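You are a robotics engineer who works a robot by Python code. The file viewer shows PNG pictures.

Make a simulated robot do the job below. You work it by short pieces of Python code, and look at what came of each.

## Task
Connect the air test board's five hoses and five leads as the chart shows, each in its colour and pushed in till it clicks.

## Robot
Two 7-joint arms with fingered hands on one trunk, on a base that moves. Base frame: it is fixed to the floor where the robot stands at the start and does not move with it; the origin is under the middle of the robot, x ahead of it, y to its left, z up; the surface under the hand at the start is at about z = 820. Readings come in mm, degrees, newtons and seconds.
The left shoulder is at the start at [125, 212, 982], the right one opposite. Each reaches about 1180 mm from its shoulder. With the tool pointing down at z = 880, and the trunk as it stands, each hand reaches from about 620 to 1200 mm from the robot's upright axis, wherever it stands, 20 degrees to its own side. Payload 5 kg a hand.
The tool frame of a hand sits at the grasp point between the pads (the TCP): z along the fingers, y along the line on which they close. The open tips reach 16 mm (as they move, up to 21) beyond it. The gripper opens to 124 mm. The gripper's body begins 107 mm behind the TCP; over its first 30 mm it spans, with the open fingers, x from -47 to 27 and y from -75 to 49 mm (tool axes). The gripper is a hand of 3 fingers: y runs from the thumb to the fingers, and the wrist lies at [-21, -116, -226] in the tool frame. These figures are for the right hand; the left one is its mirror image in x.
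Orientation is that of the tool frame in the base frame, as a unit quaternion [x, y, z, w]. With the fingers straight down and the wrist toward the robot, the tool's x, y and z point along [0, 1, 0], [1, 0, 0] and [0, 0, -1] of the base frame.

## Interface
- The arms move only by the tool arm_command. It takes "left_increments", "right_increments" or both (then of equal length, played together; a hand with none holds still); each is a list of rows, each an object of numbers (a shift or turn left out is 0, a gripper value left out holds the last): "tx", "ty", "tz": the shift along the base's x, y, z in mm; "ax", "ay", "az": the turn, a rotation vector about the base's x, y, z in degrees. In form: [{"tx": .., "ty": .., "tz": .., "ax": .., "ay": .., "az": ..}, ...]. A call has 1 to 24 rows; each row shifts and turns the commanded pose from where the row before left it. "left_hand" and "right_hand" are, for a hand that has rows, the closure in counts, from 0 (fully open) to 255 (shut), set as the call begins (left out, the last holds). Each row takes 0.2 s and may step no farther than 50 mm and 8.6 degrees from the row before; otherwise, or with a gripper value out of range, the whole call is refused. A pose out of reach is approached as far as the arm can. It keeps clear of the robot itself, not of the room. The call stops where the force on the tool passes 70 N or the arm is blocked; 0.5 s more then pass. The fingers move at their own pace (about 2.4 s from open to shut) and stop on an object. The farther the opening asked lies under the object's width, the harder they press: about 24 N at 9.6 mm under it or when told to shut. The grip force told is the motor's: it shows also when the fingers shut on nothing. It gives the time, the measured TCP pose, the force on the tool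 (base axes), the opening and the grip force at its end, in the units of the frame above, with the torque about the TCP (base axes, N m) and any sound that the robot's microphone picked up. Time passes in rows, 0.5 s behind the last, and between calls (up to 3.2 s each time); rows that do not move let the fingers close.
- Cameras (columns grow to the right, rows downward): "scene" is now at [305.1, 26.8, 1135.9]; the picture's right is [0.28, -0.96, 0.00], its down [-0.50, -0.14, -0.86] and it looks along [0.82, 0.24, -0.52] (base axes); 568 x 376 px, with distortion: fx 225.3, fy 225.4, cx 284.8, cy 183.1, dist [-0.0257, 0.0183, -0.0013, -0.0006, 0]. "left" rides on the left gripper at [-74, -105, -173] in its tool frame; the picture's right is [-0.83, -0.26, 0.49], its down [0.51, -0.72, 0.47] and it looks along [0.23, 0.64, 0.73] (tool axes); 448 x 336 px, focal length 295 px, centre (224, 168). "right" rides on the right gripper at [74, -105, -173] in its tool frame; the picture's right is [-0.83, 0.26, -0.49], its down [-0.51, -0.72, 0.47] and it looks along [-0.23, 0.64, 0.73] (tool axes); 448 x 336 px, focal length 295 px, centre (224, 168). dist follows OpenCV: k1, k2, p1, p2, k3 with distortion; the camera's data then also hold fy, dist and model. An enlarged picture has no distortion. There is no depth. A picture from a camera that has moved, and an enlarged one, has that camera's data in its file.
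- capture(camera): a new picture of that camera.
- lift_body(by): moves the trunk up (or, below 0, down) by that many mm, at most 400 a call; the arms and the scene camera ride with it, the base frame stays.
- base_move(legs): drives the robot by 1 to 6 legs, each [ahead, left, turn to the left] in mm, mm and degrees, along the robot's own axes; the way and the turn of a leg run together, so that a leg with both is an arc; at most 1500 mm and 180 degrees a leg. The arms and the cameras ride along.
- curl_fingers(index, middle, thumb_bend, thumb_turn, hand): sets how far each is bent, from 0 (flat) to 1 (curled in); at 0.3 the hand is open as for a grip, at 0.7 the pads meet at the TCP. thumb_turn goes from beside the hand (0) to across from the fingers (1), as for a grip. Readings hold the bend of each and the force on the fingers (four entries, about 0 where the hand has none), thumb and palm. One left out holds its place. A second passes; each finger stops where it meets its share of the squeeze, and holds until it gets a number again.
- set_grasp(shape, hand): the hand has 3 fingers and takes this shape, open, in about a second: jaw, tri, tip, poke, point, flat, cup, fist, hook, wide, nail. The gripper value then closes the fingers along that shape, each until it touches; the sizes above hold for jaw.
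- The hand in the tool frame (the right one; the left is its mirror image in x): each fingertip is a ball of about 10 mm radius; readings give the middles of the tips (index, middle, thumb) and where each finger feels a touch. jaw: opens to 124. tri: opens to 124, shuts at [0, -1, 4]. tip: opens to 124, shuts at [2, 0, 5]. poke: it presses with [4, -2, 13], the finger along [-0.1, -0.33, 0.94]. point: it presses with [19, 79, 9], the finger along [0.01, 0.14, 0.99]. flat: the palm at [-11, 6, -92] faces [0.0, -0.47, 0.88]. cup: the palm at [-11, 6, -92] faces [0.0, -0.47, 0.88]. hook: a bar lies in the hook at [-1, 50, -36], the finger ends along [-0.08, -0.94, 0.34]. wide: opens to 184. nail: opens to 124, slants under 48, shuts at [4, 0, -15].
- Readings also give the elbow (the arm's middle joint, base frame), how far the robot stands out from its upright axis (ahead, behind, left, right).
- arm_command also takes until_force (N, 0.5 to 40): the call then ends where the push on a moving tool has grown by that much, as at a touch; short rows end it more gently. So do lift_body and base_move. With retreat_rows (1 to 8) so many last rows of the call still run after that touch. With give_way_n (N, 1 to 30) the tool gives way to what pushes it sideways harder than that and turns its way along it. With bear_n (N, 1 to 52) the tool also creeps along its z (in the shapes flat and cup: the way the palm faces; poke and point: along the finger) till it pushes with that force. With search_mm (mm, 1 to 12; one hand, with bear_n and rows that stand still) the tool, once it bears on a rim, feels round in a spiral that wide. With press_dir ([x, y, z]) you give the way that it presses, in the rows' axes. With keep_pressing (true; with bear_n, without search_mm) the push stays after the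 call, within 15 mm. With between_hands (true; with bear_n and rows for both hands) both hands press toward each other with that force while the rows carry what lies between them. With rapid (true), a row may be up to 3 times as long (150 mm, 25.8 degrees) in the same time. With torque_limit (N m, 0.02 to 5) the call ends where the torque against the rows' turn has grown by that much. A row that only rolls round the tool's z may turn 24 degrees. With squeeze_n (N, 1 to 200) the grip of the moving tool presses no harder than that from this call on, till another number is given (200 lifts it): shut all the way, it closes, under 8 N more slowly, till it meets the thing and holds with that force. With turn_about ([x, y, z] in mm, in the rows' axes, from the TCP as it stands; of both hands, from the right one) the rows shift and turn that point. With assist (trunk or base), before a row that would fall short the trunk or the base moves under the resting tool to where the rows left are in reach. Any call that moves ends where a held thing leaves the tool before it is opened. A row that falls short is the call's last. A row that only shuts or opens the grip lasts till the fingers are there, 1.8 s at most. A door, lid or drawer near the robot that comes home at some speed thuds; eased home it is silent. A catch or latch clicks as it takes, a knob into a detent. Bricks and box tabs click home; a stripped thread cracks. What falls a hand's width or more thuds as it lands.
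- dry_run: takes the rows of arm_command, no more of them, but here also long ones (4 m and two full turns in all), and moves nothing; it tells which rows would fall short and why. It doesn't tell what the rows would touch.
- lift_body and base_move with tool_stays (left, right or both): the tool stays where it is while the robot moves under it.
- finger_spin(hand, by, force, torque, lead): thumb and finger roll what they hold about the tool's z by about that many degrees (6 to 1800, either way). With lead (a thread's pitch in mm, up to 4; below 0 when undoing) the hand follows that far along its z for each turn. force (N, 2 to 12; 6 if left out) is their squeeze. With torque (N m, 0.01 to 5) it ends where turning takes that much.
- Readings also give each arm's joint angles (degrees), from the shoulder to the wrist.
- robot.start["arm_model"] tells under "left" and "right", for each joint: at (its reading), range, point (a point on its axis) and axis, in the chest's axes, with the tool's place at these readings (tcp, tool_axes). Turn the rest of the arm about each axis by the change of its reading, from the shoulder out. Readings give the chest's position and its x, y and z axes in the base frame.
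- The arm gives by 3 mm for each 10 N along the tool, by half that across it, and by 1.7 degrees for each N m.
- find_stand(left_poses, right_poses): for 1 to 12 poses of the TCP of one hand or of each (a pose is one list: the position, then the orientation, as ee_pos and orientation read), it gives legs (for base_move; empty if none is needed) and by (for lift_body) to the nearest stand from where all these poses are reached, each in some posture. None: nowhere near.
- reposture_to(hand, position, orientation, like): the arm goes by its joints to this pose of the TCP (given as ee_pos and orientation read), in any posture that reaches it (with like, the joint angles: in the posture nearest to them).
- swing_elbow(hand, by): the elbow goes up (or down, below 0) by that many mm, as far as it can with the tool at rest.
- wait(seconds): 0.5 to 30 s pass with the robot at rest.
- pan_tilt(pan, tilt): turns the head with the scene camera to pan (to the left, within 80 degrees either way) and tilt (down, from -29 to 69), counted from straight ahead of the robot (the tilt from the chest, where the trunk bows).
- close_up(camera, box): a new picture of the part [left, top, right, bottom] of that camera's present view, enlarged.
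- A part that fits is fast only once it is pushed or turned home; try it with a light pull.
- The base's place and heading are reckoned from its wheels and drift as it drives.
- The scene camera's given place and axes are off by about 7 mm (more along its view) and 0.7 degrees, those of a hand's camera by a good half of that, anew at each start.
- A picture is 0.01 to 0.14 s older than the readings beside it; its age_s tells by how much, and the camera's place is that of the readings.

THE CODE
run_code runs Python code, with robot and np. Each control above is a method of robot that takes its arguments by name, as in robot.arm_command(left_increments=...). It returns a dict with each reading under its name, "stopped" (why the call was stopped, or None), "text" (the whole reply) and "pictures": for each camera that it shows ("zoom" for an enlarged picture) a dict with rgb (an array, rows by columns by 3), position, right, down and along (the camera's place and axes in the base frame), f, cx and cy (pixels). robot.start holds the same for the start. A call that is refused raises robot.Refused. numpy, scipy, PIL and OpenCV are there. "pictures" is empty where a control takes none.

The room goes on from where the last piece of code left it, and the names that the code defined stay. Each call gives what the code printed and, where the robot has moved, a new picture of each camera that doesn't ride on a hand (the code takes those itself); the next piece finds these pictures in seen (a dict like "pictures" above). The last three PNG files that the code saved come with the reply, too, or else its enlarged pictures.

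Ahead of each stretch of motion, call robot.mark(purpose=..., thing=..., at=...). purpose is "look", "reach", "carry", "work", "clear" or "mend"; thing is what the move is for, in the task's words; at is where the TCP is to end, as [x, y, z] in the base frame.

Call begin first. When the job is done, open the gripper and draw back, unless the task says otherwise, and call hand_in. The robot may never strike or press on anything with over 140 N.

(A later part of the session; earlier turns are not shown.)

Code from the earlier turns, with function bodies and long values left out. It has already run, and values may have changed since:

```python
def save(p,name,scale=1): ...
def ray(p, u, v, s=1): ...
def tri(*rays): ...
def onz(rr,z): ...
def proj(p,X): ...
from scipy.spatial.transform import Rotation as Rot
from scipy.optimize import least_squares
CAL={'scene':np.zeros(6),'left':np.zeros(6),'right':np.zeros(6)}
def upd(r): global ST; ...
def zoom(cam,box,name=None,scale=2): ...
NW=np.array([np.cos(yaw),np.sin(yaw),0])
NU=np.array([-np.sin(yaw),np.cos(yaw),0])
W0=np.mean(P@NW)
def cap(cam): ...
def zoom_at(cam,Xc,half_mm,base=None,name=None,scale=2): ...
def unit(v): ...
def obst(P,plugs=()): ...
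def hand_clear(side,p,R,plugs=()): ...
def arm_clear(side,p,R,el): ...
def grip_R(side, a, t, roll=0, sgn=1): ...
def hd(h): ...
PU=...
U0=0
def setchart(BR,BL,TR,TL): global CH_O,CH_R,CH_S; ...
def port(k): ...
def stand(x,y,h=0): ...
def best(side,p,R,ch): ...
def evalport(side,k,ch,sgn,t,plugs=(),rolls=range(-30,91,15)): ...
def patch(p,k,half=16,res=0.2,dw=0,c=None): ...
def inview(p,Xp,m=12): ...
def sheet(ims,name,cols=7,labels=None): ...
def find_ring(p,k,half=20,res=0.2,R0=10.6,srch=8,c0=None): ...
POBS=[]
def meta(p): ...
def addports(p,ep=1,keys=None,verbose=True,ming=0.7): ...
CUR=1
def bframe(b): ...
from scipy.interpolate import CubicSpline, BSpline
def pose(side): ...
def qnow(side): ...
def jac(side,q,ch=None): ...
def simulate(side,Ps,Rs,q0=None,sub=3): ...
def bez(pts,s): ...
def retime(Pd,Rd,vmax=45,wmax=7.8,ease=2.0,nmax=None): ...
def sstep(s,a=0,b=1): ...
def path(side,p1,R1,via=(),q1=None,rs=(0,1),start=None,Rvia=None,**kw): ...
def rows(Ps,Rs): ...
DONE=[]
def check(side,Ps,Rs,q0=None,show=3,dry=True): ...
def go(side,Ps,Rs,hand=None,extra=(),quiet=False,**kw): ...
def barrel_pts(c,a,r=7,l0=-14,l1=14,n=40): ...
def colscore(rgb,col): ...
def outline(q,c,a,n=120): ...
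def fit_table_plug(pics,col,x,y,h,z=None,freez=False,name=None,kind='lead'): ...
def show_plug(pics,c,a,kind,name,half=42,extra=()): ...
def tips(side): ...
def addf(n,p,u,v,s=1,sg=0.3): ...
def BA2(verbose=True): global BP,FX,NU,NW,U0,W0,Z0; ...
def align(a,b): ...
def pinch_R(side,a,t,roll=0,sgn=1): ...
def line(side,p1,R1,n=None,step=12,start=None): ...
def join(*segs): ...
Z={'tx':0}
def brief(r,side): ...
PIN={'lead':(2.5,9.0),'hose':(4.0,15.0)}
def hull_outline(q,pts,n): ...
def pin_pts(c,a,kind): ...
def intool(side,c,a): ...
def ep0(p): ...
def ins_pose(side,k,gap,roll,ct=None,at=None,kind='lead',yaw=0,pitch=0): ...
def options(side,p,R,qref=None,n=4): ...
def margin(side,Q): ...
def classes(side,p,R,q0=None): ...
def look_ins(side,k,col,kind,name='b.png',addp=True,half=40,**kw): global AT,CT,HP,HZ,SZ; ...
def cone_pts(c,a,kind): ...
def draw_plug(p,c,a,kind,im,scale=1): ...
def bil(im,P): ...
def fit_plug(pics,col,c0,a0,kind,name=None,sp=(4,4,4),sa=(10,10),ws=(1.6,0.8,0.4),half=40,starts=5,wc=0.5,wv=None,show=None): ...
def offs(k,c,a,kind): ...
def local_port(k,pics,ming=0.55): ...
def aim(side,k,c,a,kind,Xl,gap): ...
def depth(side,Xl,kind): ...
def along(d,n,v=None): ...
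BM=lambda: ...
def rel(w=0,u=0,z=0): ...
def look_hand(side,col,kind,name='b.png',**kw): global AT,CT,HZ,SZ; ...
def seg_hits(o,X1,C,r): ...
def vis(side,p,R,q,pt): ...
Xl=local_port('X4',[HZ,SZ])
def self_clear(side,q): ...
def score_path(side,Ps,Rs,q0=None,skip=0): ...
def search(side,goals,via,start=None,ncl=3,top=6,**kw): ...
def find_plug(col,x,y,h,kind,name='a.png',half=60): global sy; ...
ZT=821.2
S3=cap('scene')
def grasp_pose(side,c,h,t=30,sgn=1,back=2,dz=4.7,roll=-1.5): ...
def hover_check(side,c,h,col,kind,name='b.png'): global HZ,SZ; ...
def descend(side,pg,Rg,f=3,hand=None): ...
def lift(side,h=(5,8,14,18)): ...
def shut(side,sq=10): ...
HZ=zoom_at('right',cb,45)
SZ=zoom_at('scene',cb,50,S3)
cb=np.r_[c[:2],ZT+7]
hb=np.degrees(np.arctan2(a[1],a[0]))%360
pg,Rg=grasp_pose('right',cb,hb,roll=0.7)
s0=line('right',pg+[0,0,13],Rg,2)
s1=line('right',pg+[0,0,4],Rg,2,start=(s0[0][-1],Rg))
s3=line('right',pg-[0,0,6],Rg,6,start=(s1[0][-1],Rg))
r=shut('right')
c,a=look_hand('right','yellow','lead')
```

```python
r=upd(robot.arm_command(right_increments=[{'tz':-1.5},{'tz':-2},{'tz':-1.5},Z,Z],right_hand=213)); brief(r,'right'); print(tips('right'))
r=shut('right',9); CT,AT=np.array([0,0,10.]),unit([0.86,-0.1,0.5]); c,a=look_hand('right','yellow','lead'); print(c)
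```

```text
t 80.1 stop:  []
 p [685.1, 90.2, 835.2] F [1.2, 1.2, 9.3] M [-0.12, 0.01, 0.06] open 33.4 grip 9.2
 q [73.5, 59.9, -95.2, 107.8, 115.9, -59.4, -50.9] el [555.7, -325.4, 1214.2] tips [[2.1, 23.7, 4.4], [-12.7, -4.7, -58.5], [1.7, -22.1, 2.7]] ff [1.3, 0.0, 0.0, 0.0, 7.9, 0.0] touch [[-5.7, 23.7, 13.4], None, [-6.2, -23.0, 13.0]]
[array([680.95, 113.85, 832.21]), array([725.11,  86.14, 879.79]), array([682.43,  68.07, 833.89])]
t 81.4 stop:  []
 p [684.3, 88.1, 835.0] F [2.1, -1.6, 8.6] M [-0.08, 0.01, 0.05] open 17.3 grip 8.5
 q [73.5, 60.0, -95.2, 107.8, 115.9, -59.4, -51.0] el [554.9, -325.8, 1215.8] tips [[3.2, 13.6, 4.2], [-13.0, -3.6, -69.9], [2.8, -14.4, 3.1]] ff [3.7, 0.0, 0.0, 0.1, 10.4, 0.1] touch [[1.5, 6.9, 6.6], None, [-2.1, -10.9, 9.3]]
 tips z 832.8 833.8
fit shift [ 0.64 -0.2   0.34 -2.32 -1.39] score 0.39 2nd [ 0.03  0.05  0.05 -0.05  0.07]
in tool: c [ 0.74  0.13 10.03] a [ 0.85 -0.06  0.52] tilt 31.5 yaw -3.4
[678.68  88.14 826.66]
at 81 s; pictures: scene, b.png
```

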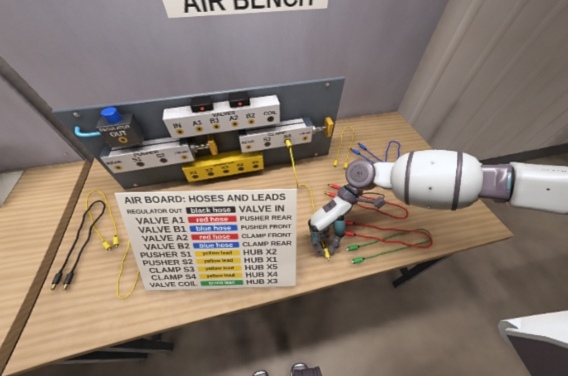

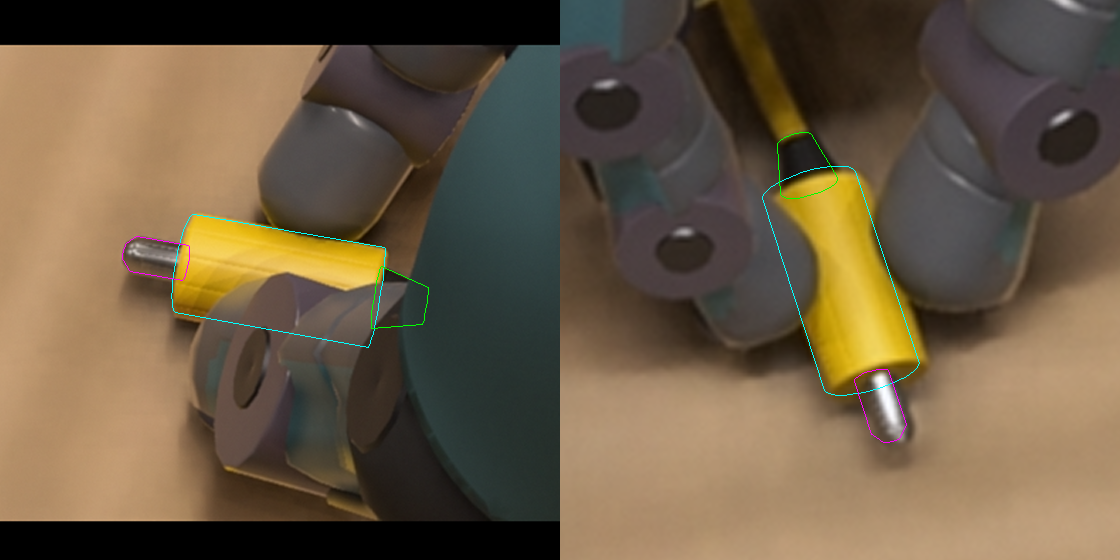

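```python
robot.mark(purpose='carry',thing='yellow lead',at=list((port('X4')-NW*35).round()))
r=lift('right',(4,5,8,12,14)); c,a=look_hand('right','yellow','lead')
```

```text
t 82.7 stop: stopped in row 5 (right hand): the held thing left the tool; the commanded pose is now the measured one []
 p [684.9, 89.3, 850.3] F [0.1, -0.8, -0.2] M [-0.01, 0.01, 0.0] open 2.8 grip 0.1
 q [73.8, 60.8, -93.9, 109.3, 115.9, -60.3, -49.8] el [550.8, -331.8, 1217.2] tips [[2.3, 14.8, 5.1], [-12.5, -3.9, -57.8], [0.0, -10.7, 4.1]] ff [0.0, 0.0, 0.0, 0.1, 0.0, 0.1] touch None
fit shift [ 0.72  2.27 -8.78  0.72 -4.64] score 0.21 2nd [ 0.92 -5.54  2.27  5.84  4.73]
in tool: c [-3.36 -2.1  17.84] a [ 0.8  -0.07  0.59] tilt 36.2 yaw -4.1
at 83 s; pictures: scene, b.png
```

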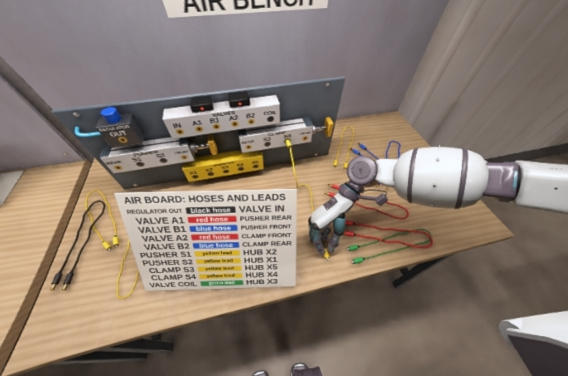

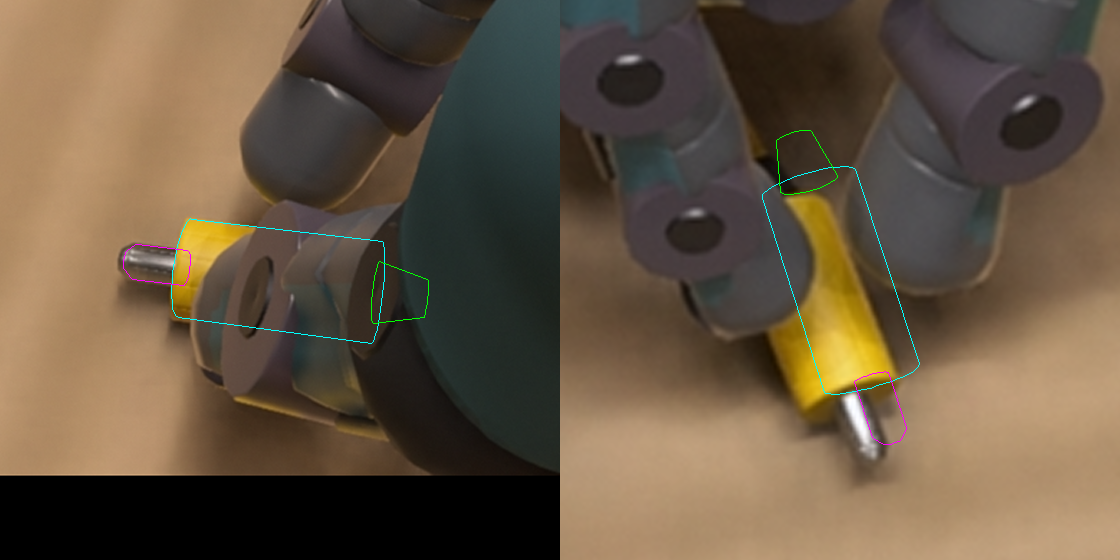

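```python
HZ=zoom_at('right',cb,45); SZ=zoom_at('scene',cb,50,S3)
c,a=fit_plug([HZ,SZ],'yellow',cb+[0,1,0],hd(184),'lead','a.png',sp=(4,4,0.5),sa=(10,1)); cb=np.r_[c[:2],ZT+7]; hb=np.degrees(np.arctan2(a[1],a[0]))%360; print(cb,hb)
pg,Rg=grasp_pose('right',cb,hb,roll=1.2)
robot.mark(purpose='mend',thing='yellow lead',at=list(pg.round()))
s0=line('right',pg+[0,0,11],Rg,2); s1=line('right',pg+[0,0,4],Rg,2,start=(s0[0][-1],Rg)); s3=line('right',pg-[0,0,5],Rg,7,start=(s1[0][-1],Rg))
r=go('right',*join(s0,s1,s3),until_force=3,hand=210,squeeze_n=200); print(tips('right'))
def shut(side):
    r=upd(robot.arm_command(**{side+'_increments':[Z],side+'_hand':255})); brief(r,side); return r
r=shut('right'); r=lift('right',(4,6,10,14)); CT,AT=np.array([0,0,11.5]),unit([0.86,-0.1,0.5]); c,a=look_hand('right','yellow','lead')
```

```text
fit shift [ 2.29 -1.64 -0.72  4.78  1.26] score 0.26 2nd [-0.03  0.04  0.15 -0.07 -0.53]
[677.25  89.88 828.2 ] 188.7762345836358
t 84.8 stop: stopped in row 8 (right hand): the force on the tool changed by as much as was asked; the commanded pose now lies on the row's line, as far along as the tool go []
 p [681.6, 91.0, 837.3] F [-0.2, 0.5, 1.0] M [0.0, -0.01, 0.0] open 19.8 grip 0.0
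 q [73.3, 58.7, -94.3, 107.8, 114.6, -62.4, -51.5] el [563.8, -322.1, 1209.0] tips [[1.6, 20.4, 4.8], [-12.5, -3.9, -57.8], [-0.3, -21.8, 4.2]] ff [0.0, 0.0, 0.0, 0.0, 0.3, 0.1] touch [None, None, [-8.2, -24.3, 15.6]]
[array([676.33, 111.01, 833.61]), array([721.24,  90.73, 881.36]), array([681.41,  69.07, 833.84])]
t 86.2 stop:  []
 p [681.7, 90.9, 837.7] F [0.7, -1.0, 1.2] M [0.01, -0.02, -0.01] open 4.3 grip 5.3
 q [73.3, 58.7, -94.3, 107.8, 114.6, -62.4, -51.5] el [563.8, -322.1, 1209.0] tips [[3.2, 12.7, 6.9], [-12.7, -3.9, -59.1], [0.5, -14.5, 4.1]] ff [5.7, 0.1, 0.0, 0.0, 6.3, 0.1] touch [[1.0, 7.1, 8.2], None, [-0.7, -5.3, 8.0]]
t 87.4 stop:  []
 p [681.0, 90.5, 871.4] F [-0.5, 0.0, 0.0] M [0.04, 0.01, -0.05] open 3.9 grip 5.2
 q [74.9, 60.4, -92.8, 110.8, 115.1, -64.2, -49.1] el [557.3, -329.0, 1222.7] tips [[3.2, 12.7, 6.9], [-12.7, -3.9, -59.1], [0.5, -14.5, 4.1]] ff [5.3, 0.0, 0.0, 0.0, 5.3, 0.1] touch [[1.5, 7.3, 7.4], None, [-0.8, -6.1, 8.3]]
fit shift [-2.3  -0.54 -0.58 -0.91 -0.18] score 0.41 2nd [-0.    0.01  0.03  0.09  0.13]
in tool: c [-2.22  0.78 10.87] a [ 0.86 -0.08  0.5 ] tilt 30.3 yaw -4.8
at 87 s; pictures: scene, a.png, b.png
```

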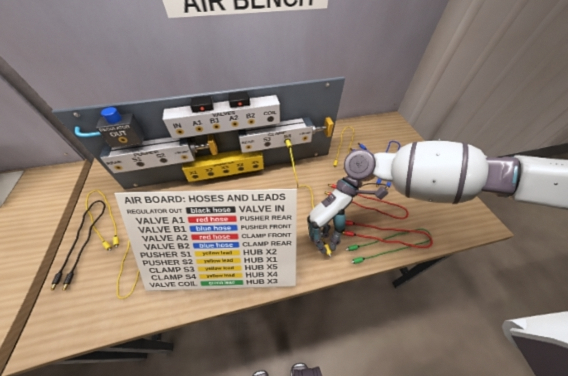

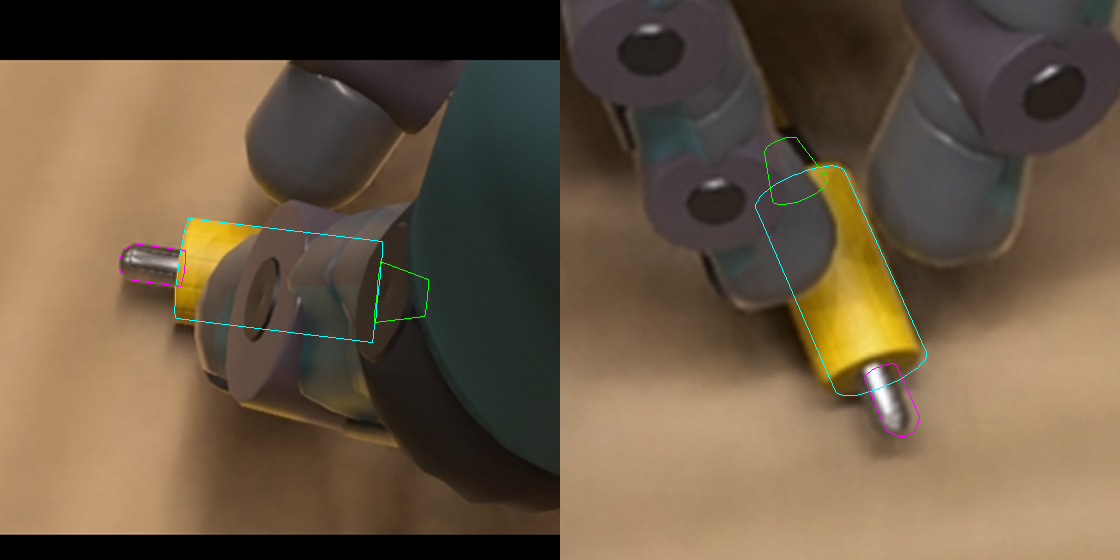

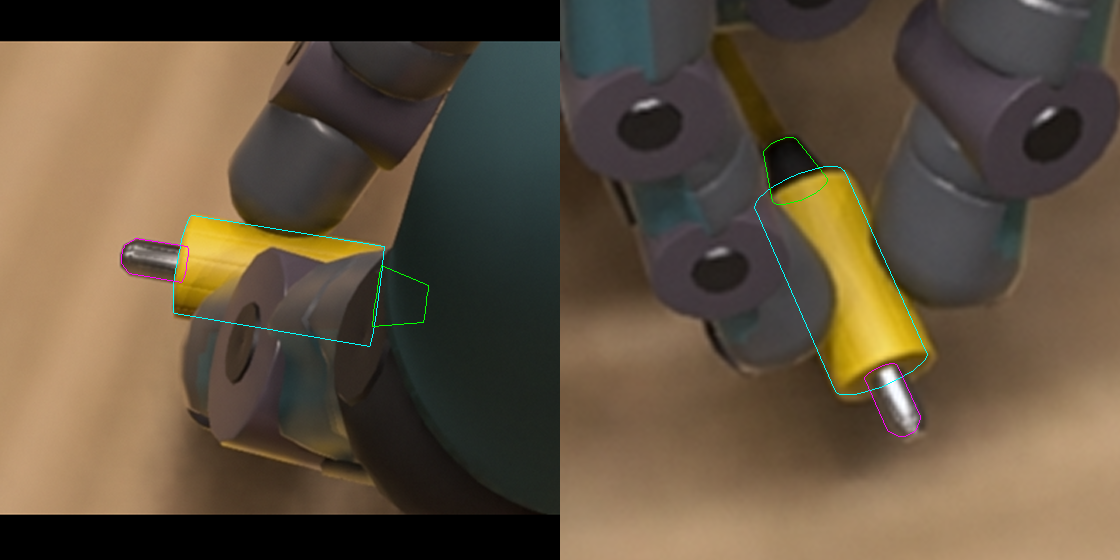

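```python
res=search('right',{ro:ins_pose('right','X4',10,ro) for ro in (45,55,62,68,74)},lambda p1:[[740,40,950],[890,100,980],p1-NW*50+[0,-20,50]],top=10,ncl=4)
```

```text
0 J67 55 like [106, 27, -126, 104, 57, -38, -152] {'n': 23, 'err': 0.0, 'mend': 5, 'mmin': 5, 'cl': 32, 'clend': 32, 'self': -2, 'dq': 7, 'tot': 146, 'q': [87, 34, -102, 104, 54, -53, -167]}
1 J68 62 like [105, 29, -127, 104, 55, -30, -151] {'n': 23, 'err': 0.0, 'mend': 3, 'mmin': 3, 'cl': 32, 'clend': 32, 'self': 1, 'dq': 7, 'tot': 147, 'q': [85, 37, -101, 104, 56, -46, -169]}
2 J71 68 like [102, 32, -125, 103, 55, -25, -152] {'n': 23, 'err': 0.0, 'mend': 1, 'mmin': 1, 'cl': 33, 'clend': 33, 'self': 3, 'dq': 8, 'tot': 150, 'q': [84, 38, -100, 103, 58, -39, -171]}
3 J72 74 like [101, 34, -125, 102, 53, -18, -151] {'n': 23, 'err': 0.0, 'mend': 2, 'mmin': 2, 'cl': 28, 'clend': 31, 'self': 6, 'dq': 9, 'tot': 157, 'q': [86, 39, -105, 102, 61, -29, -170]}
4 J74 45 like [108, 22, -128, 104, 59, -47, -153] {'n': 23, 'err': 0.0, 'mend': 6, 'mmin': 6, 'cl': 32, 'clend': 32, 'self': -7, 'dq': 6, 'tot': 145, 'q': [90, 30, -104, 104, 53, -63, -166]}
5 J74 68 like [67, 38, -78, 103, -125, 51, -2] {'n': 29, 'err': 0.0, 'mend': 40, 'mmin': 7, 'cl': 30, 'clend': 33, 'self': 22, 'dq': 12, 'tot': 335, 'q': [72, 39, -85, 103, -124, 47, 2]}
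6 J78 74 like [71, 40, -85, 102, -120, 40, -1] {'n': 28, 'err': 0.0, 'mend': 42, 'mmin': 6, 'cl': 26, 'clend': 31, 'self': 22, 'dq': 14, 'tot': 319, 'q': [85, 39, -104, 102, -119, 30, 9]}
7 J79 62 like [65, 36, -75, 104, -129, 60, -2] {'n': 30, 'err': 0.0, 'mend': 37, 'mmin': 7, 'cl': 29, 'clend': 32, 'self': 22, 'dq': 14, 'tot': 353, 'q': [71, 37, -82, 104, -127, 56, 2]}
8 J96 55 like [67, 34, -76, 104, -132, 67, 0] {'n': 31, 'err': 0.0, 'mend': 35, 'mmin': 7, 'cl': 19, 'clend': 32, 'self': 22, 'dq': 14, 'tot': 362, 'q': [75, 35, -86, 104, -129, 62, 5]}
9 J98 74 like None {'n': 22, 'err': 0.0, 'mend': 1, 'mmin': 1, 'cl': 30, 'clend': 31, 'self': -10, 'dq': 10, 'tot': 163, 'q': [85, 39, -104, 102, 61, -30, -171]}
at 87 s; pictures: none, as the robot has not moved
```

```python
Ps,Rs=res[1][4:6]; Q=check('right',Ps,Rs,show=4)
r=go('right',Ps,Rs)
def measure(side,k,col,kind,wc=None,**kw):
    global CT,AT,Xl,c,a
    c,a=look_ins(side,k,col,kind)
    c,a=fit_plug([HZ,SZ],col,c,a,kind,'b.png',half=45,wc=wc if wc is not None else (0.2 if col=='yellow' else 0.5),**kw); CT,AT=intool(side,c,a); offs(k,c,a,kind); Xl=local_port(k,[HZ,SZ])
if not r['stopped']: measure('right','X4','yellow','lead'); save(HP,'a.png',2)
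```

```text
rows 23 max err 0.0
0 [681, 90, 871] [75, 60, -93, 111, 115, -64, -49] el [557, -330, 1223] arm 187 {'t': (62, 17), 'b': (185, 16), 'c': (43, 8), 'p': (188, 16)}
4 [747, 65, 933] [81, 63, -88, 115, 109, -69, -66] el [557, -340, 1259] arm 206 {'t': (130, 12), 'b': (206, 16), 'c': (62, 7), 'p': (208, 3)}
8 [819, 91, 960] [85, 59, -86, 117, 98, -69, -86] el [585, -324, 1266] arm 194 {'t': (147, 12), 'b': (195, 11), 'c': (54, 7), 'p': (164, 11)}
12 [876, 153, 961] [85, 53, -88, 118, 85, -66, -106] el [624, -293, 1256] arm 151 {'t': (131, 12), 'b': (137, 11), 'c': (60, 5), 'p': (93, 11)}
16 [916, 230, 946] [85, 46, -91, 116, 71, -61, -126] el [662, -252, 1240] arm 94 {'t': (101, 12), 'b': (97, 11), 'c': (61, 0), 'p': (76, 11)}
20 [953, 296, 916] [85, 40, -97, 110, 59, -53, -150] el [691, -212, 1226] arm 53 {'t': (61, 12), 'b': (62, 11), 'c': (46, 16), 'p': (81, 4)}
23 [982, 320, 888] [86, 37, -101, 104, 56, -46, -169] el [706, -189, 1222] arm 56 {'t': (30, 13), 'b': (32, 14), 'c': (61, 16), 'p': (62, 4)}
every row is in reach
t 92.5 stop:  []
 p [982.8, 321.2, 888.5] F [0.3, 0.5, -0.4] M [0.0, -0.01, 0.02] open 3.8 grip 5.0
 q [86.0, 36.6, -101.7, 103.8, 55.6, -45.3, -168.5] el [708.1, -189.4, 1225.0] tips [[3.2, 12.7, 6.9], [-12.7, -3.9, -59.1], [0.5, -14.5, 4.1]] ff [5.3, 0.0, 0.0, 0.0, 4.9, 0.1] touch [[0.9, 6.7, 8.1], None, [-0.9, -6.0, 8.9]]
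fit shift [-0.64 -1.31  1.62 -3.67  4.22] score 0.34 2nd [ 0.03 -0.02  0.08 -0.42  0.42]
in tool: c [-1.89 -0.06  8.89] a [ 0.9  -0.12  0.42] tilt 25.2 yaw -7.0
tip-port: w -9.51 u -1.82 z 3.83 axis yaw -3.5 pitch 4.4
local port [-0.35  0.02 -0.08] [('right', np.float64(0.97), [0.9, -1.3]), ('scene', np.float64(0.54), [-0.2, 0.2])]
at 93 s; pictures: scene, b.png, a.png
```

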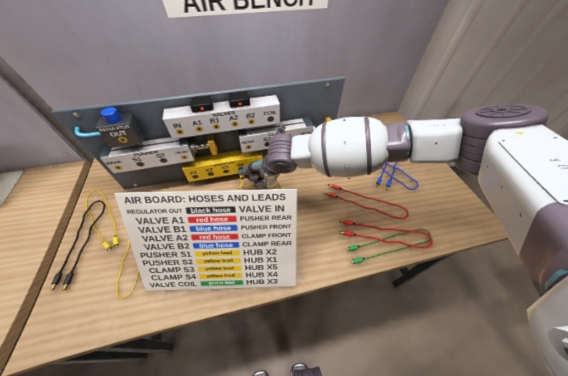

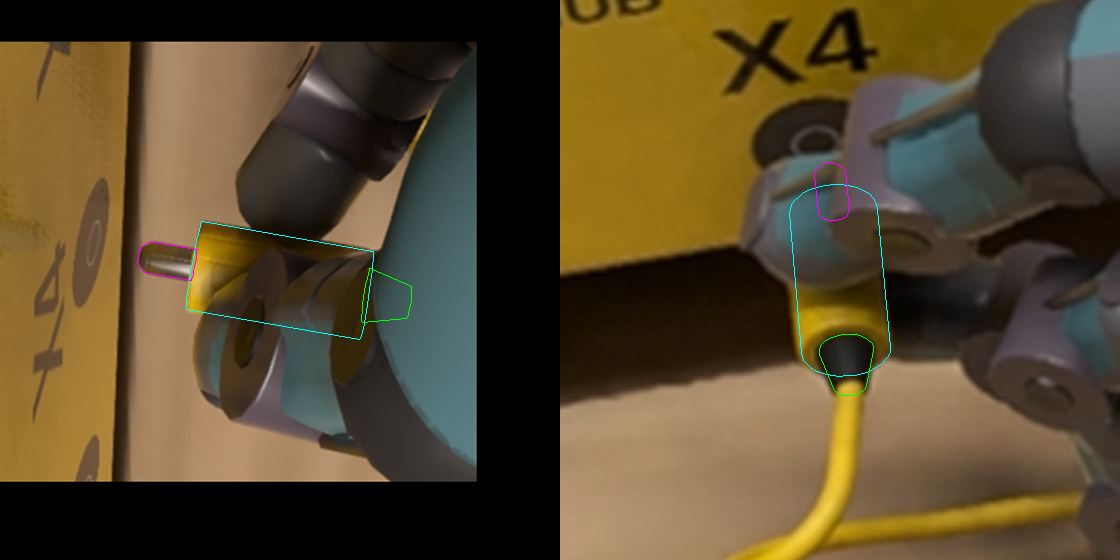

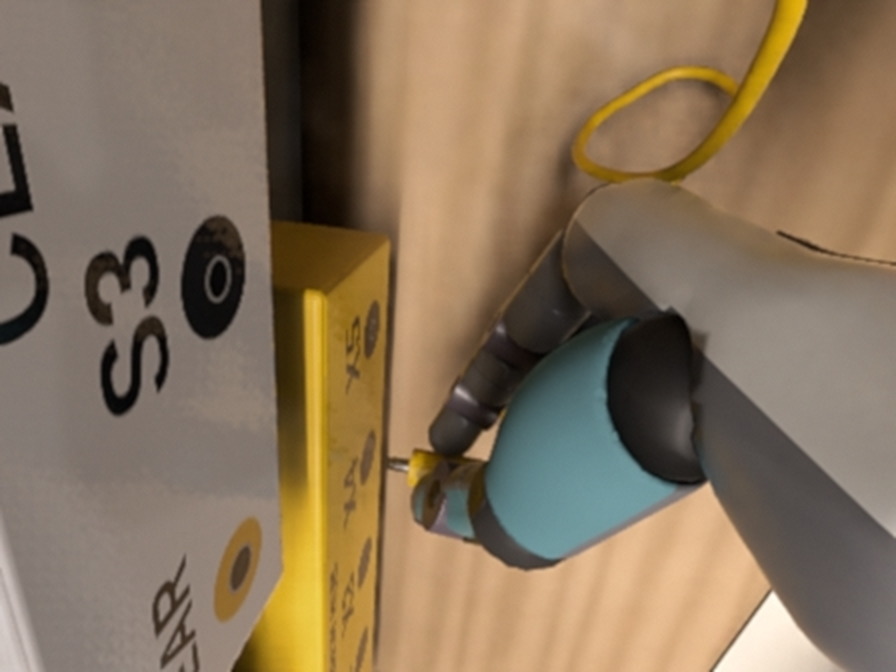

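```python
src8='''
def cor(p,cal=None):
    c=(cal or CAL)[p['cam']]+p.get('dc',0)
    R=np.c_[p['right'],p['down'],p['along']]
    U,_,Vt=np.linalg.svd(R); R=U@Vt
    R2=R@Rot.from_rotvec(np.radians(c[3:])).as_matrix()
    q=dict(p); q['position']=np.array(p['position'])+R@c[:3]; q['right'],q['down'],q['along']=R2.T
    return q
def register(pics,keep=False,ming=0.6,skip=()):
    ob=[]
    for p in pics:
        p['dc']=np.zeros(6)
        for k in PU:
            if k in DONE or k in skip or not inview(p,port(k),10): continue
            o=cor(p)['position']; dist=np.linalg.norm(port(k)-o); sn=(port(k)-o)@NW/dist
            if sn<0.08 or p['f']/dist<1.0: continue
            Xp,good,rad=find_ring(p,k,srch=4/max(sn,0.5))
            if good>ming and abs(rad-10.6)<0.5: ob.append((p,k,proj(cor(p),Xp)[0],dist))
    def f(x):
        r=[x/[1,1,1,.12,.12,.12]]
        for p,k,uv,dist in ob: p['dc']=x; r.append((proj(cor(p),port(k))[0]-uv)/np.hypot(0.3,0.12*p['f']/dist))
        return np.concatenate(r)
    o=least_squares(f,np.zeros(6),loss='soft_l1',f_scale=2)
    for p in pics: p['dc']=o.x
    print('reg',pics[0]['cam'],[b[1] for b in ob],o.x,'rms %.2f'%np.sqrt(np.mean(o.fun[6:]**2)) if ob else '')
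    if keep:
        for p,k,uv,_ in ob: m=meta(p); m.pop('dc'); POBS.append((k,m,*uv,CUR))
    return len(ob)
def truepose(side,pic):
    q=dict(pic); q['dc']=0; A=cor(q); B=cor(pic); M=lambda q:np.c_[q['right'],q['down'],q['along']]
    dR=M(B)@M(A).T; p,R=pose(side); return B['position']+dR@(p-A['position']),dR@R
def snap(side,k,mid):
    global HP,HZ,SZ,TP,TR
    HP=cap(side); HZ=zoom_at(side,mid,48,HP); SZ=zoom_at('scene',mid,50,S3); SW=zoom_at('scene',mid,110,S3)
    register([HP,HZ],keep=True); register([SZ,SW]); TP,TR=truepose(side,HZ); print('true-read pos',(TP-pose(side)[0])@BM())
def measure(side,k,col,kind,wc=None,sa=(2.5,2.5),sp=(2.5,2.5,2.5),new=True,**kw):
    global CT,AT,c,a
    p,R=pose(side)
    if new: snap(side,k,(p+R@CT+port(k))/2)
    c,a=fit_plug([HZ,SZ],col,TP+TR@CT,TR@AT,kind,'b.png',half=45,wc=wc if wc is not None else (0.2 if col=='yellow' else 0.5),sa=sa,sp=sp,**kw)
    CT,AT=TR.T@(c-TP),TR.T@a; print('in tool',CT,AT,'tilt %.1f yaw %.1f'%(np.degrees(np.arctan2(AT[2],abs(AT[0]))),np.degrees(np.arcsin(AT[1])))); offs(k,c,a,kind)
'''
exec(src8)
CT,AT=np.array([-2.22,0.78,10.87]),unit([0.86,-0.084,0.503])
measure('right','X4','yellow','lead',sa=(1.5,1.5))
```

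```text
reg right ['CR', 'S3', 'X3', 'X4', 'X5', 'X4'] [ 0.74 -0.17  0.78 -0.03  0.03 -0.04] rms 0.54
reg scene ['CR', 'S3', 'X1', 'X2', 'X3', 'CR', 'S3', 'X1', 'X2', 'X3', 'X4'] [ 0.16  0.13 -0.22 -0.02 -0.01  0.02] rms 0.28
true-read pos [-0.76  0.17 -0.85]
fit shift [ 0.03 -0.32  0.81 -1.12  0.91] score 0.33 2nd [-0.09 -0.4   0.59 -0.65  0.71]
in tool [-1.92  0.18 10.31] [ 0.87 -0.09  0.48] tilt 28.9 yaw -5.2
tip-port: w -9.50 u 0.38 z 0.86 axis yaw -0.9 pitch 1.0
at 93 s; pictures: b.png
```

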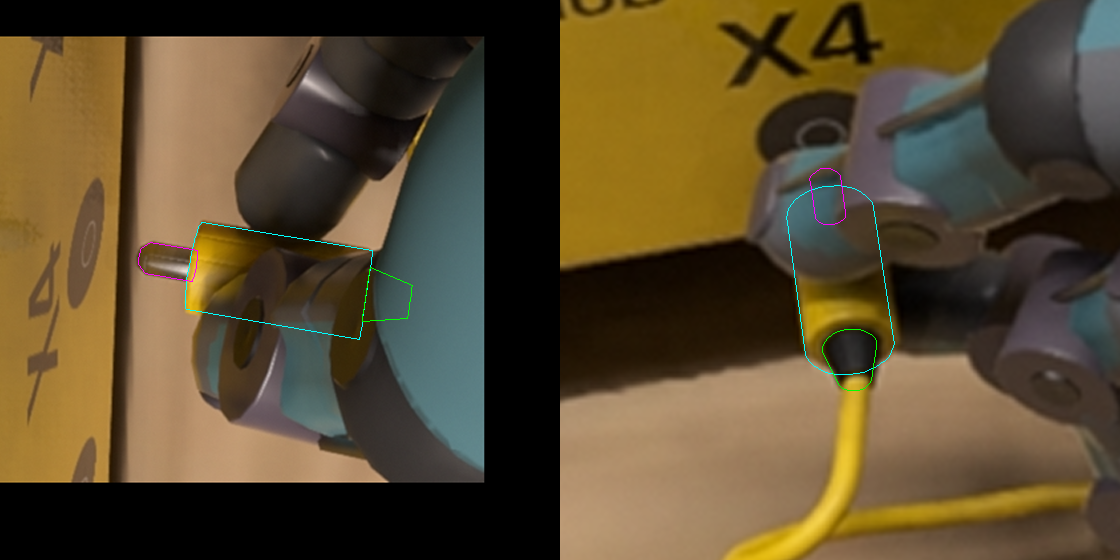

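```python
def start_pin(side,k,kind,depth=5,f=3,rot=True):
    dR=align(a,NW) if rot else np.eye(3); tip=c+a*(14+PIN[kind][1]); gap=min(4,-(tip-port(k))@NW-1)
    pa=port(k)-NW*gap+dR@(TP-tip); Ra=dR@TR; pb=pa+NW*(gap+depth)
    robot.mark(purpose='work',thing=THING+' into '+NAME[k],at=list(pb.round()))
    r=go(side,*join(line(side,pa,Ra,2,start=(TP,TR)),line(side,pb,Ra,int(np.ceil((gap+depth)/1.6)),start=(pa,Ra))),until_force=f); print(' F',np.array(r[side+'_force'])@BM()); return r
NAME={'OUT':'REGULATOR OUT','IN':'VALVE IN','A1':'VALVE A1','B1':'VALVE B1','A2':'VALVE A2','B2':'VALVE B2','COIL':'VALVE COIL','PR':'PUSHER REAR','PF':'PUSHER FRONT','S1':'PUSHER S1','S2':'PUSHER S2','CR':'CLAMP REAR','CF':'CLAMP FRONT','S3':'CLAMP S3','S4':'CLAMP S4',**{'X%d'%i:'HUB X%d'%i for i in range(1,6)}}
THING='yellow lead'
r=start_pin('right','X4','lead'); measure('right','X4','yellow','lead')
```

```text
t 94.7 stop: stopped in row 8 (right hand): the held thing left the tool; the commanded pose is now the measured one []
 p [993.2, 320.6, 887.7] F [-0.2, 0.5, 0.2] M [-0.03, -0.03, 0.0] open 0.2 grip 15.8
 q [89.2, 35.4, -105.1, 101.5, 60.2, -42.9, -170.3] el [714.9, -180.2, 1243.1] tips [[2.9, 9.5, 5.5], [-13.0, -3.8, -57.4], [-0.1, -8.9, 4.3]] ff [0.0, 0.1, 0.1, 0.0, 0.0, 0.1] touch None
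 F [-0.15  0.52  0.2 ]
reg right ['CR', 'S3', 'X5', 'X4'] [ 0.28  0.15 -0.51 -0.    0.08 -0.01] rms 0.32
reg scene ['CR', 'S3', 'X1', 'X2', 'X3', 'CR', 'S3', 'X1', 'X2', 'X3'] [ 0.16  0.06  0.05 -0.02 -0.02  0.02] rms 0.31
true-read pos [-0.65 -0.12  0.45]
fit shift [ 0.08  5.31 -3.14  2.06 -1.21] score 0.09 2nd [ 0.04  0.06 -0.13  0.16 -0.42]
in tool [-4.77  0.72 15.75] [ 0.85 -0.09  0.52] tilt 31.3 yaw -4.9
tip-port: w 0.81 u 4.93 z -2.89 axis yaw 1.7 pitch -1.5
at 95 s; pictures: scene, b.png
```

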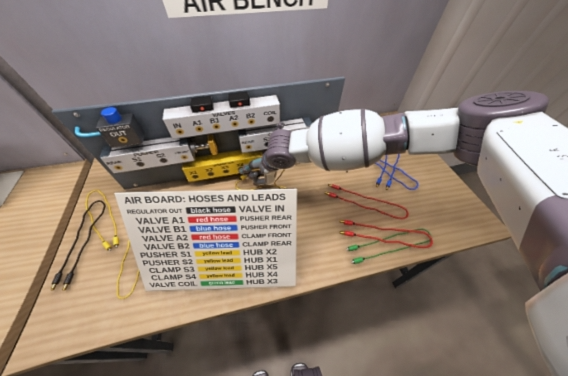

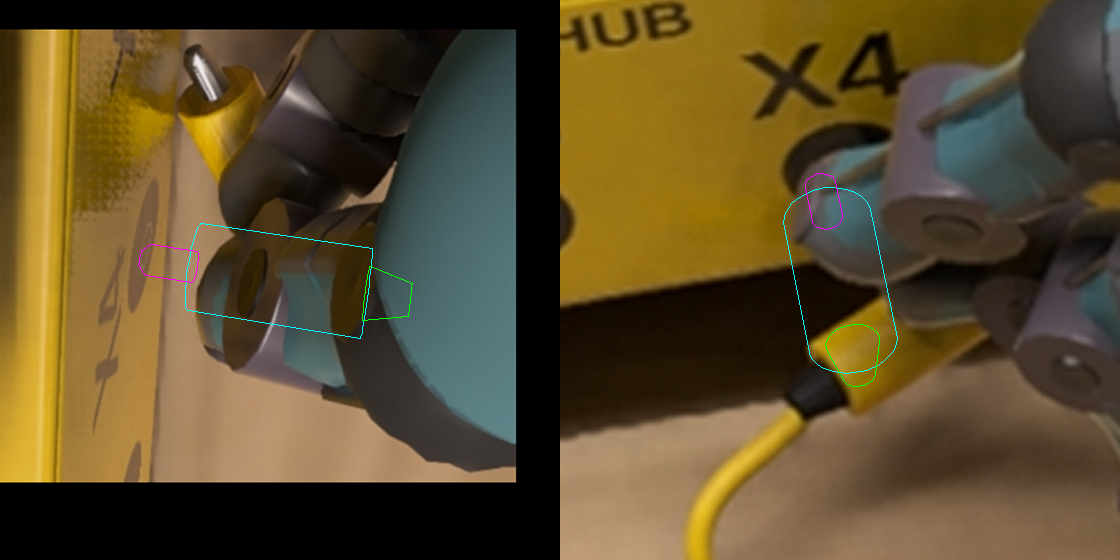

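```python
HP=cap('right'); save(HP,'a.png',2); z_=zoom_at('scene',port('X4')-NW*60-[0,0,40],130,S3,'b.png'); z2_=zoom('right',[150,130,290,235],'c.png')
```

```text
at 95 s; pictures: a.png, b.png, c.png
```

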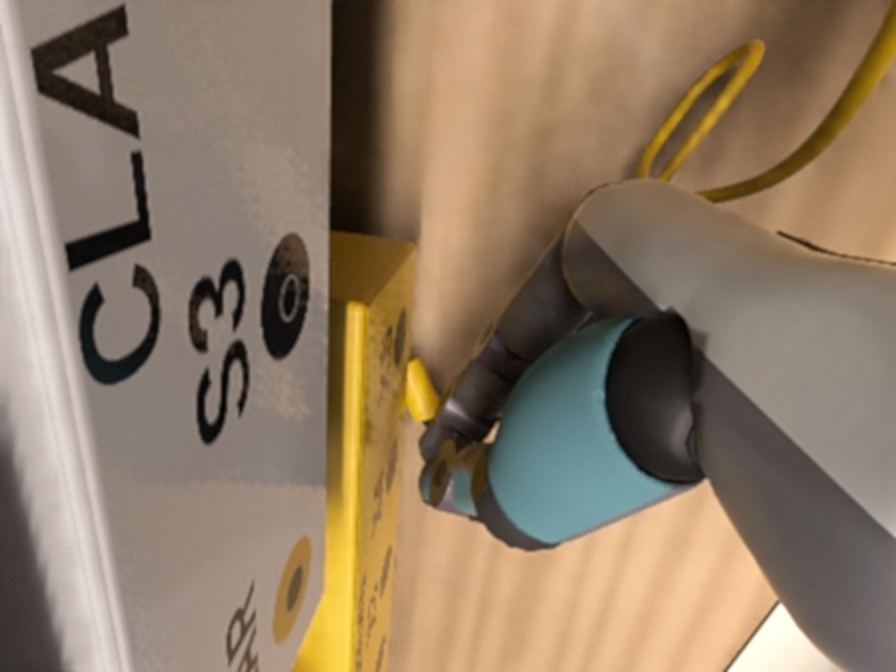

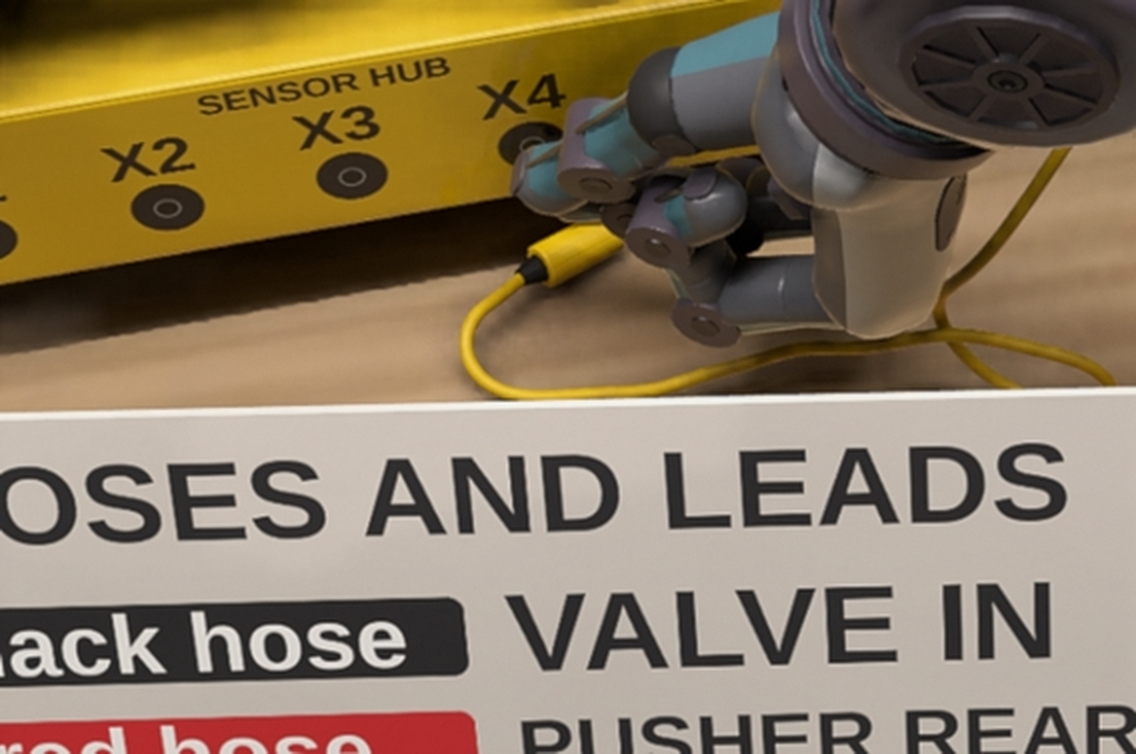

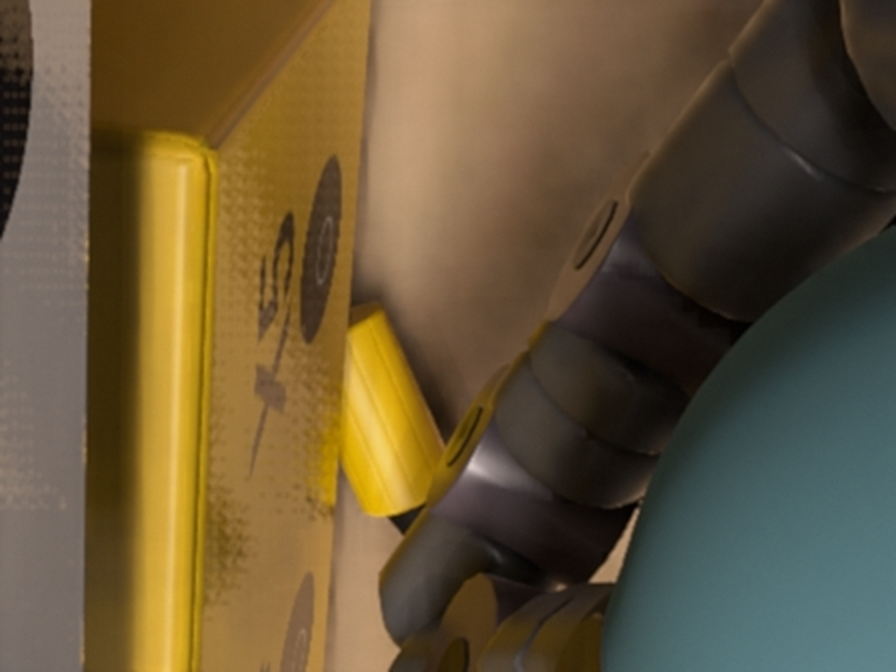

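```python
def wuz(P): return (np.array(P)-NW*W0-NU*U0)@BM()
def xyz(w,u,z): return NW*(W0+w)+NU*(U0+u)+np.array([0,0,z])
for n,uv in (('cone',(533,271)),('bend',(466,345)),('b2',(540,394)),('b3',(700,375)),('b4',(800,348)),('x',(945,335))):
    print(n,wuz(onz(ray(cor(z_),*uv,2),ZT+(7 if n=='cone' else 2.5))))
z3_=zoom_at('scene',xyz(-100,100,860),130,S3,'a.png')
print(tri(ray(cor(z_),533,271,2),ray(cor(z2_),400,520,2)))
for h in (40,60,90,130):
    R=pinch_R('right',hd(h),0); p=np.array([890,130,837.]); print(h,hand_clear('right',p,R,DONE),[q.round().astype(int).tolist() for q in classes('right',p,R)])
    R=pinch_R('right',hd(h),40); print('   rocked',hand_clear('right',p,R,DONE),[q.round().astype(int).tolist() for q in classes('right',p,R)])
```

```text
cone [ -3.58 250.89 828.2 ]
bend [-25.21 275.41 823.7 ]
b2 [-50.01 254.97 823.7 ]
b3 [-54.17 205.09 823.7 ]
b4 [-50.83 172.51 823.7 ]
x [-56.33 126.56 823.7 ]
(array([1011.52,  340.84,  831.41]), [1.5, 1.5])
40 {'table': (34, 11), 'board': (107, 8), 'chart': (-6, 16), 'plugs': (75, 6)} [[100, 30, -126, 111, 48, -89, 149], [100, 30, -126, 111, -132, 89, -31], [41, 29, -52, 111, 0, -114, 97], [29, 16, -34, 111, 161, 111, -102]]
   rocked {'table': (22, 13), 'board': (152, 8), 'chart': (3, 16), 'plugs': (134, 8)} [[53, 50, -82, 121, -6, -81, 150], [101, 35, -141, 121, 7, -81, -169], [79, 48, -114, 121, 0, -82, 169], [16, 32, -35, 121, 164, 74, -65]]
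60 {'table': (34, 11), 'board': (100, 8), 'chart': (-24, 16), 'plugs': (74, 8)} [[75, 43, -96, 116, 23, -93, 114], [101, 34, -128, 116, -144, 82, -45], [37, 33, -48, 116, 0, -100, 81], [20, 11, -23, 116, 160, 95, -128]]
   rocked {'table': (22, 13), 'board': (132, 8), 'chart': (37, 14), 'plugs': (119, 8)} [[69, 57, -100, 120, -6, -59, 149], [16, 41, -33, 120, 0, -56, 101]]
90 {'table': (34, 11), 'board': (97, 8), 'chart': (14, 16), 'plugs': (68, 8)} [[80, 50, -102, 119, 19, -69, 93], [97, 45, -123, 119, -160, 64, -73], [17, 16, -18, 119, 0, -81, 26], [13, -9, 0, 119, -9, -79, -1]]
   rocked {'table': (22, 13), 'board': (106, 8), 'chart': (93, 14), 'plugs': (95, 8)} [[62, 62, -87, 112, 14, -23, 109], [82, 61, -112, 112, -5, -22, 136], [100, 54, -136, 112, 154, 25, -13], [32, 56, -48, 112, -144, 31, -108], [-65, 145, 16, 112, -43, -39, -157], [-65, 145, 16, 112, 137, 39, 23], [21, -23, 32, 112, 25, -88, -14], [21, -23, 32, 112, -155, 88, 166]]
130 {'table': (34, 11), 'board': (94, 7), 'chart': (52, 14), 'plugs': (66, 7)} [[79, 57, -99, 114, 36, -37, 45], [79, 57, -99, 114, -144, 37, -135], [24, 34, -24, 114, 39, -67, -2], [21, 27, -17, 114, -143, 72, 171], [-63, 142, 29, 114, -2, -25, 110]]
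   rocked {'table': (22, 13), 'board': (88, 8), 'chart': (170, 14), 'plugs': (71, 8)} [[81, 55, -104, 93, 139, -27, -29], [97, 51, -127, 93, -9, 22, 126], [102, 48, -135, 93, 6, 22, 114], [106, 45, -143, 93, -159, -23, -77]]
at 95 s; pictures: a.png
```

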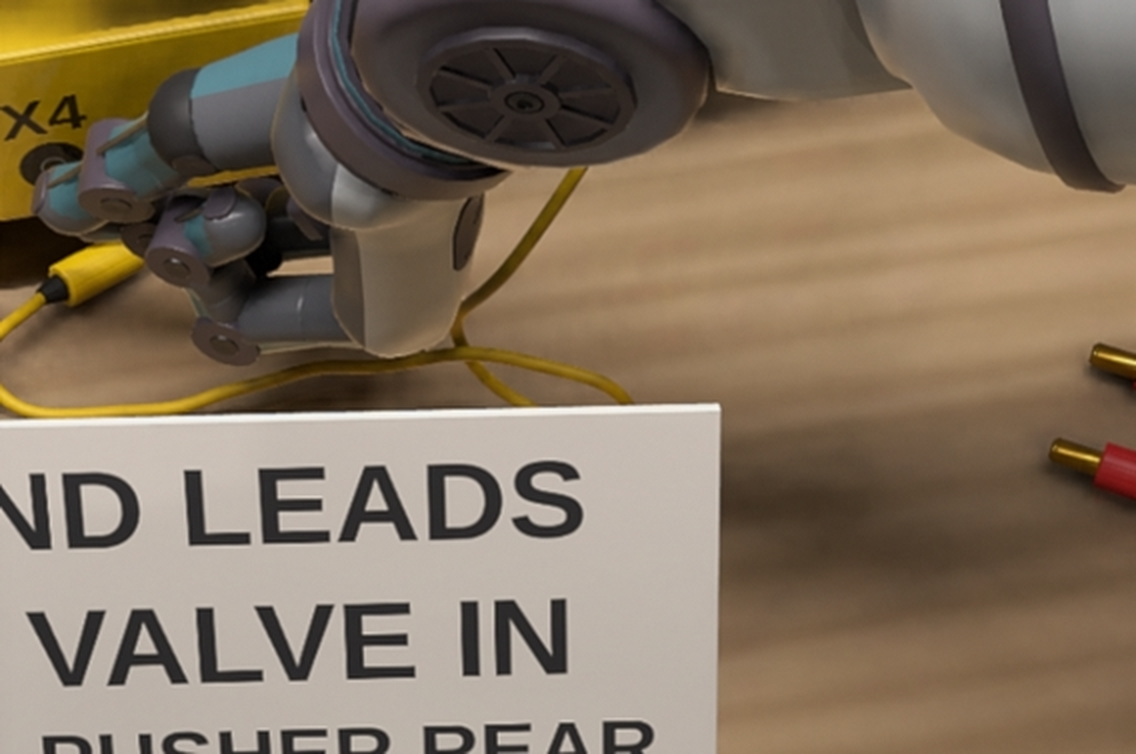

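```python
def dens(pts,n=60):
    pts=np.array(pts,float); L=np.r_[0,np.cumsum(np.linalg.norm(np.diff(pts,axis=0),axis=1))]; t=np.linspace(0,L[-1],n); return CubicSpline(L,pts)(t)
def match(pa,ca,sa,pb,cb,sb,n=8):
    RB=[ray(cor(pb),*uv,sb) for uv in dens(cb,120)]
    for uv in dens(ca,n):
        ra=ray(cor(pa),*uv,sa); o=[tri(ra,rb) for rb in RB]; i=int(np.argmin([x[1][0] for x in o])); print(uv.round(),wuz(o[i][0]).round(),o[i][1][0],i)
match(HP,[(893,20),(862,90),(820,148),(770,183),(705,195)],2,z3_,[(583,170),(550,220),(505,275),(465,310),(458,335),(475,370),(528,404)],2)
print('loop'); match(HP,[(648,170),(690,100),(750,47)],2,z3_,[(380,362),(455,354),(540,368),(600,383),(628,402)],2,5)
```

```text
[893.  20.] [-94.  92. 946.] 5.2 0
[878.  56.] [-94.  95. 945.] 2.4 0
[861.  92.] [-94.  98. 944.] 0.0 2
[840. 125.] [-96. 104. 936.] 0.1 15
[813. 154.] [-97. 111. 925.] 0.1 30
[781. 177.] [-97. 117. 913.] 0.1 44
[745. 192.] [-93. 123. 902.] 0.1 55
[705. 195.] [-87. 127. 890.] 0.0 62
loop
[648. 170.] [-77. 126. 848.] 0.1 45
[666. 133.] [-81. 113. 846.] 0.1 65
[690. 101.] [-86. 102. 845.] 0.0 83
[717.  72.] [-93.  93. 846.] 0.1 100
[750.  47.] [-101.   85.  845.] 0.1 117
at 95 s; pictures: none, as the robot has not moved
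```

```python
Rr=grip_R('right',NW,20,0,-1); cp=xyz(-72,76,968)
ph=cp-Rr[:,2]*45
res=search('right',{'h':(ph,Rr)},[xyz(-70,215,930),xyz(-105,140,1030)],rs=(0.1,1),ncl=4)
Ps,Rs=res[0][4:6]; Q=check('right',Ps,Rs,show=2)
```

```text
0 J39 h like None {'n': 20, 'err': 0.0, 'mend': 34, 'mmin': 3, 'cl': 29, 'clend': 62, 'self': 34, 'dq': 7, 'tot': 130, 'q': [85, 55, -82, 110, 92, -48, -53]}
1 J39 h like [96, 55, -95, 110, 97, -41, -54] {'n': 20, 'err': 0.0, 'mend': 34, 'mmin': 3, 'cl': 29, 'clend': 62, 'self': 33, 'dq': 7, 'tot': 133, 'q': [81, 54, -76, 110, 90, -50, -53]}
2 J128 h like [117, 50, -124, 110, -68, 26, 119] {'n': 23, 'err': 0.0, 'mend': 34, 'mmin': 4, 'cl': -18, 'clend': 62, 'self': 43, 'dq': 18, 'tot': 260, 'q': [97, 55, -97, 110, 98, -40, -54]}
3 J152 h like [-44, 146, 26, 110, 5, 13, 59] {'n': 25, 'err': 0.0, 'mend': 34, 'mmin': 3, 'cl': -23, 'clend': 62, 'self': -1, 'dq': 13, 'tot': 268, 'q': [57, 46, -45, 110, 80, -69, -55]}
rows 20 max err 0.0
0 [993, 321, 888] [89, 35, -105, 102, 60, -43, -170] el [718, -179, 1243] arm 67 {'t': (30, 13), 'b': (16, 14), 'c': (78, 16), 'p': (55, 4)}
2 [975, 307, 910] [90, 38, -103, 106, 61, -46, -162] el [707, -200, 1250] arm 68 {'t': (54, 13), 'b': (38, 14), 'c': (64, 16), 'p': (58, 4)}
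4 [964, 295, 927] [89, 40, -100, 109, 65, -49, -149] el [697, -212, 1248] arm 73 {'t': (71, 12), 'b': (50, 11), 'c': (64, 16), 'p': (71, 4)}
6 [955, 281, 945] [88, 42, -96, 111, 69, -51, -136] el [688, -224, 1249] arm 85 {'t': (92, 12), 'b': (57, 11), 'c': (73, 16), 'p': (81, 9)}
8 [948, 265, 962] [88, 44, -93, 113, 73, -52, -123] el [678, -237, 1251] arm 102 {'t': (114, 12), 'b': (64, 11), 'c': (85, 0), 'p': (78, 10)}
10 [942, 247, 979] [87, 46, -90, 114, 77, -53, -111] el [668, -249, 1254] arm 123 {'t': (137, 12), 'b': (71, 11), 'c': (94, 3), 'p': (69, 11)}
12 [938, 229, 993] [87, 48, -88, 114, 81, -53, -98] el [657, -261, 1257] arm 144 {'t': (158, 12), 'b': (79, 11), 'c': (92, 6), 'p': (63, 11)}
14 [937, 210, 1004] [87, 50, -85, 114, 85, -52, -86] el [645, -273, 1259] arm 166 {'t': (178, 12), 'b': (84, 11), 'c': (89, 6), 'p': (61, 11)}
16 [938, 191, 1011] [86, 52, -84, 113, 88, -51, -74] el [634, -284, 1261] arm 186 {'t': (193, 12), 'b': (88, 11), 'c': (97, 6), 'p': (64, 11)}
18 [941, 172, 1013] [85, 54, -82, 111, 91, -49, -62] el [622, -294, 1261] arm 202 {'t': (203, 12), 'b': (84, 17), 'c': (113, 6), 'p': (65, 11)}
20 [945, 158, 1010] [85, 55, -82, 110, 92, -48, -53] el [614, -300, 1260] arm 196 {'t': (205, 12), 'b': (74, 13), 'c': (130, 6), 'p': (62, 17)}
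every row is in reach
at 95 s; pictures: scene
```

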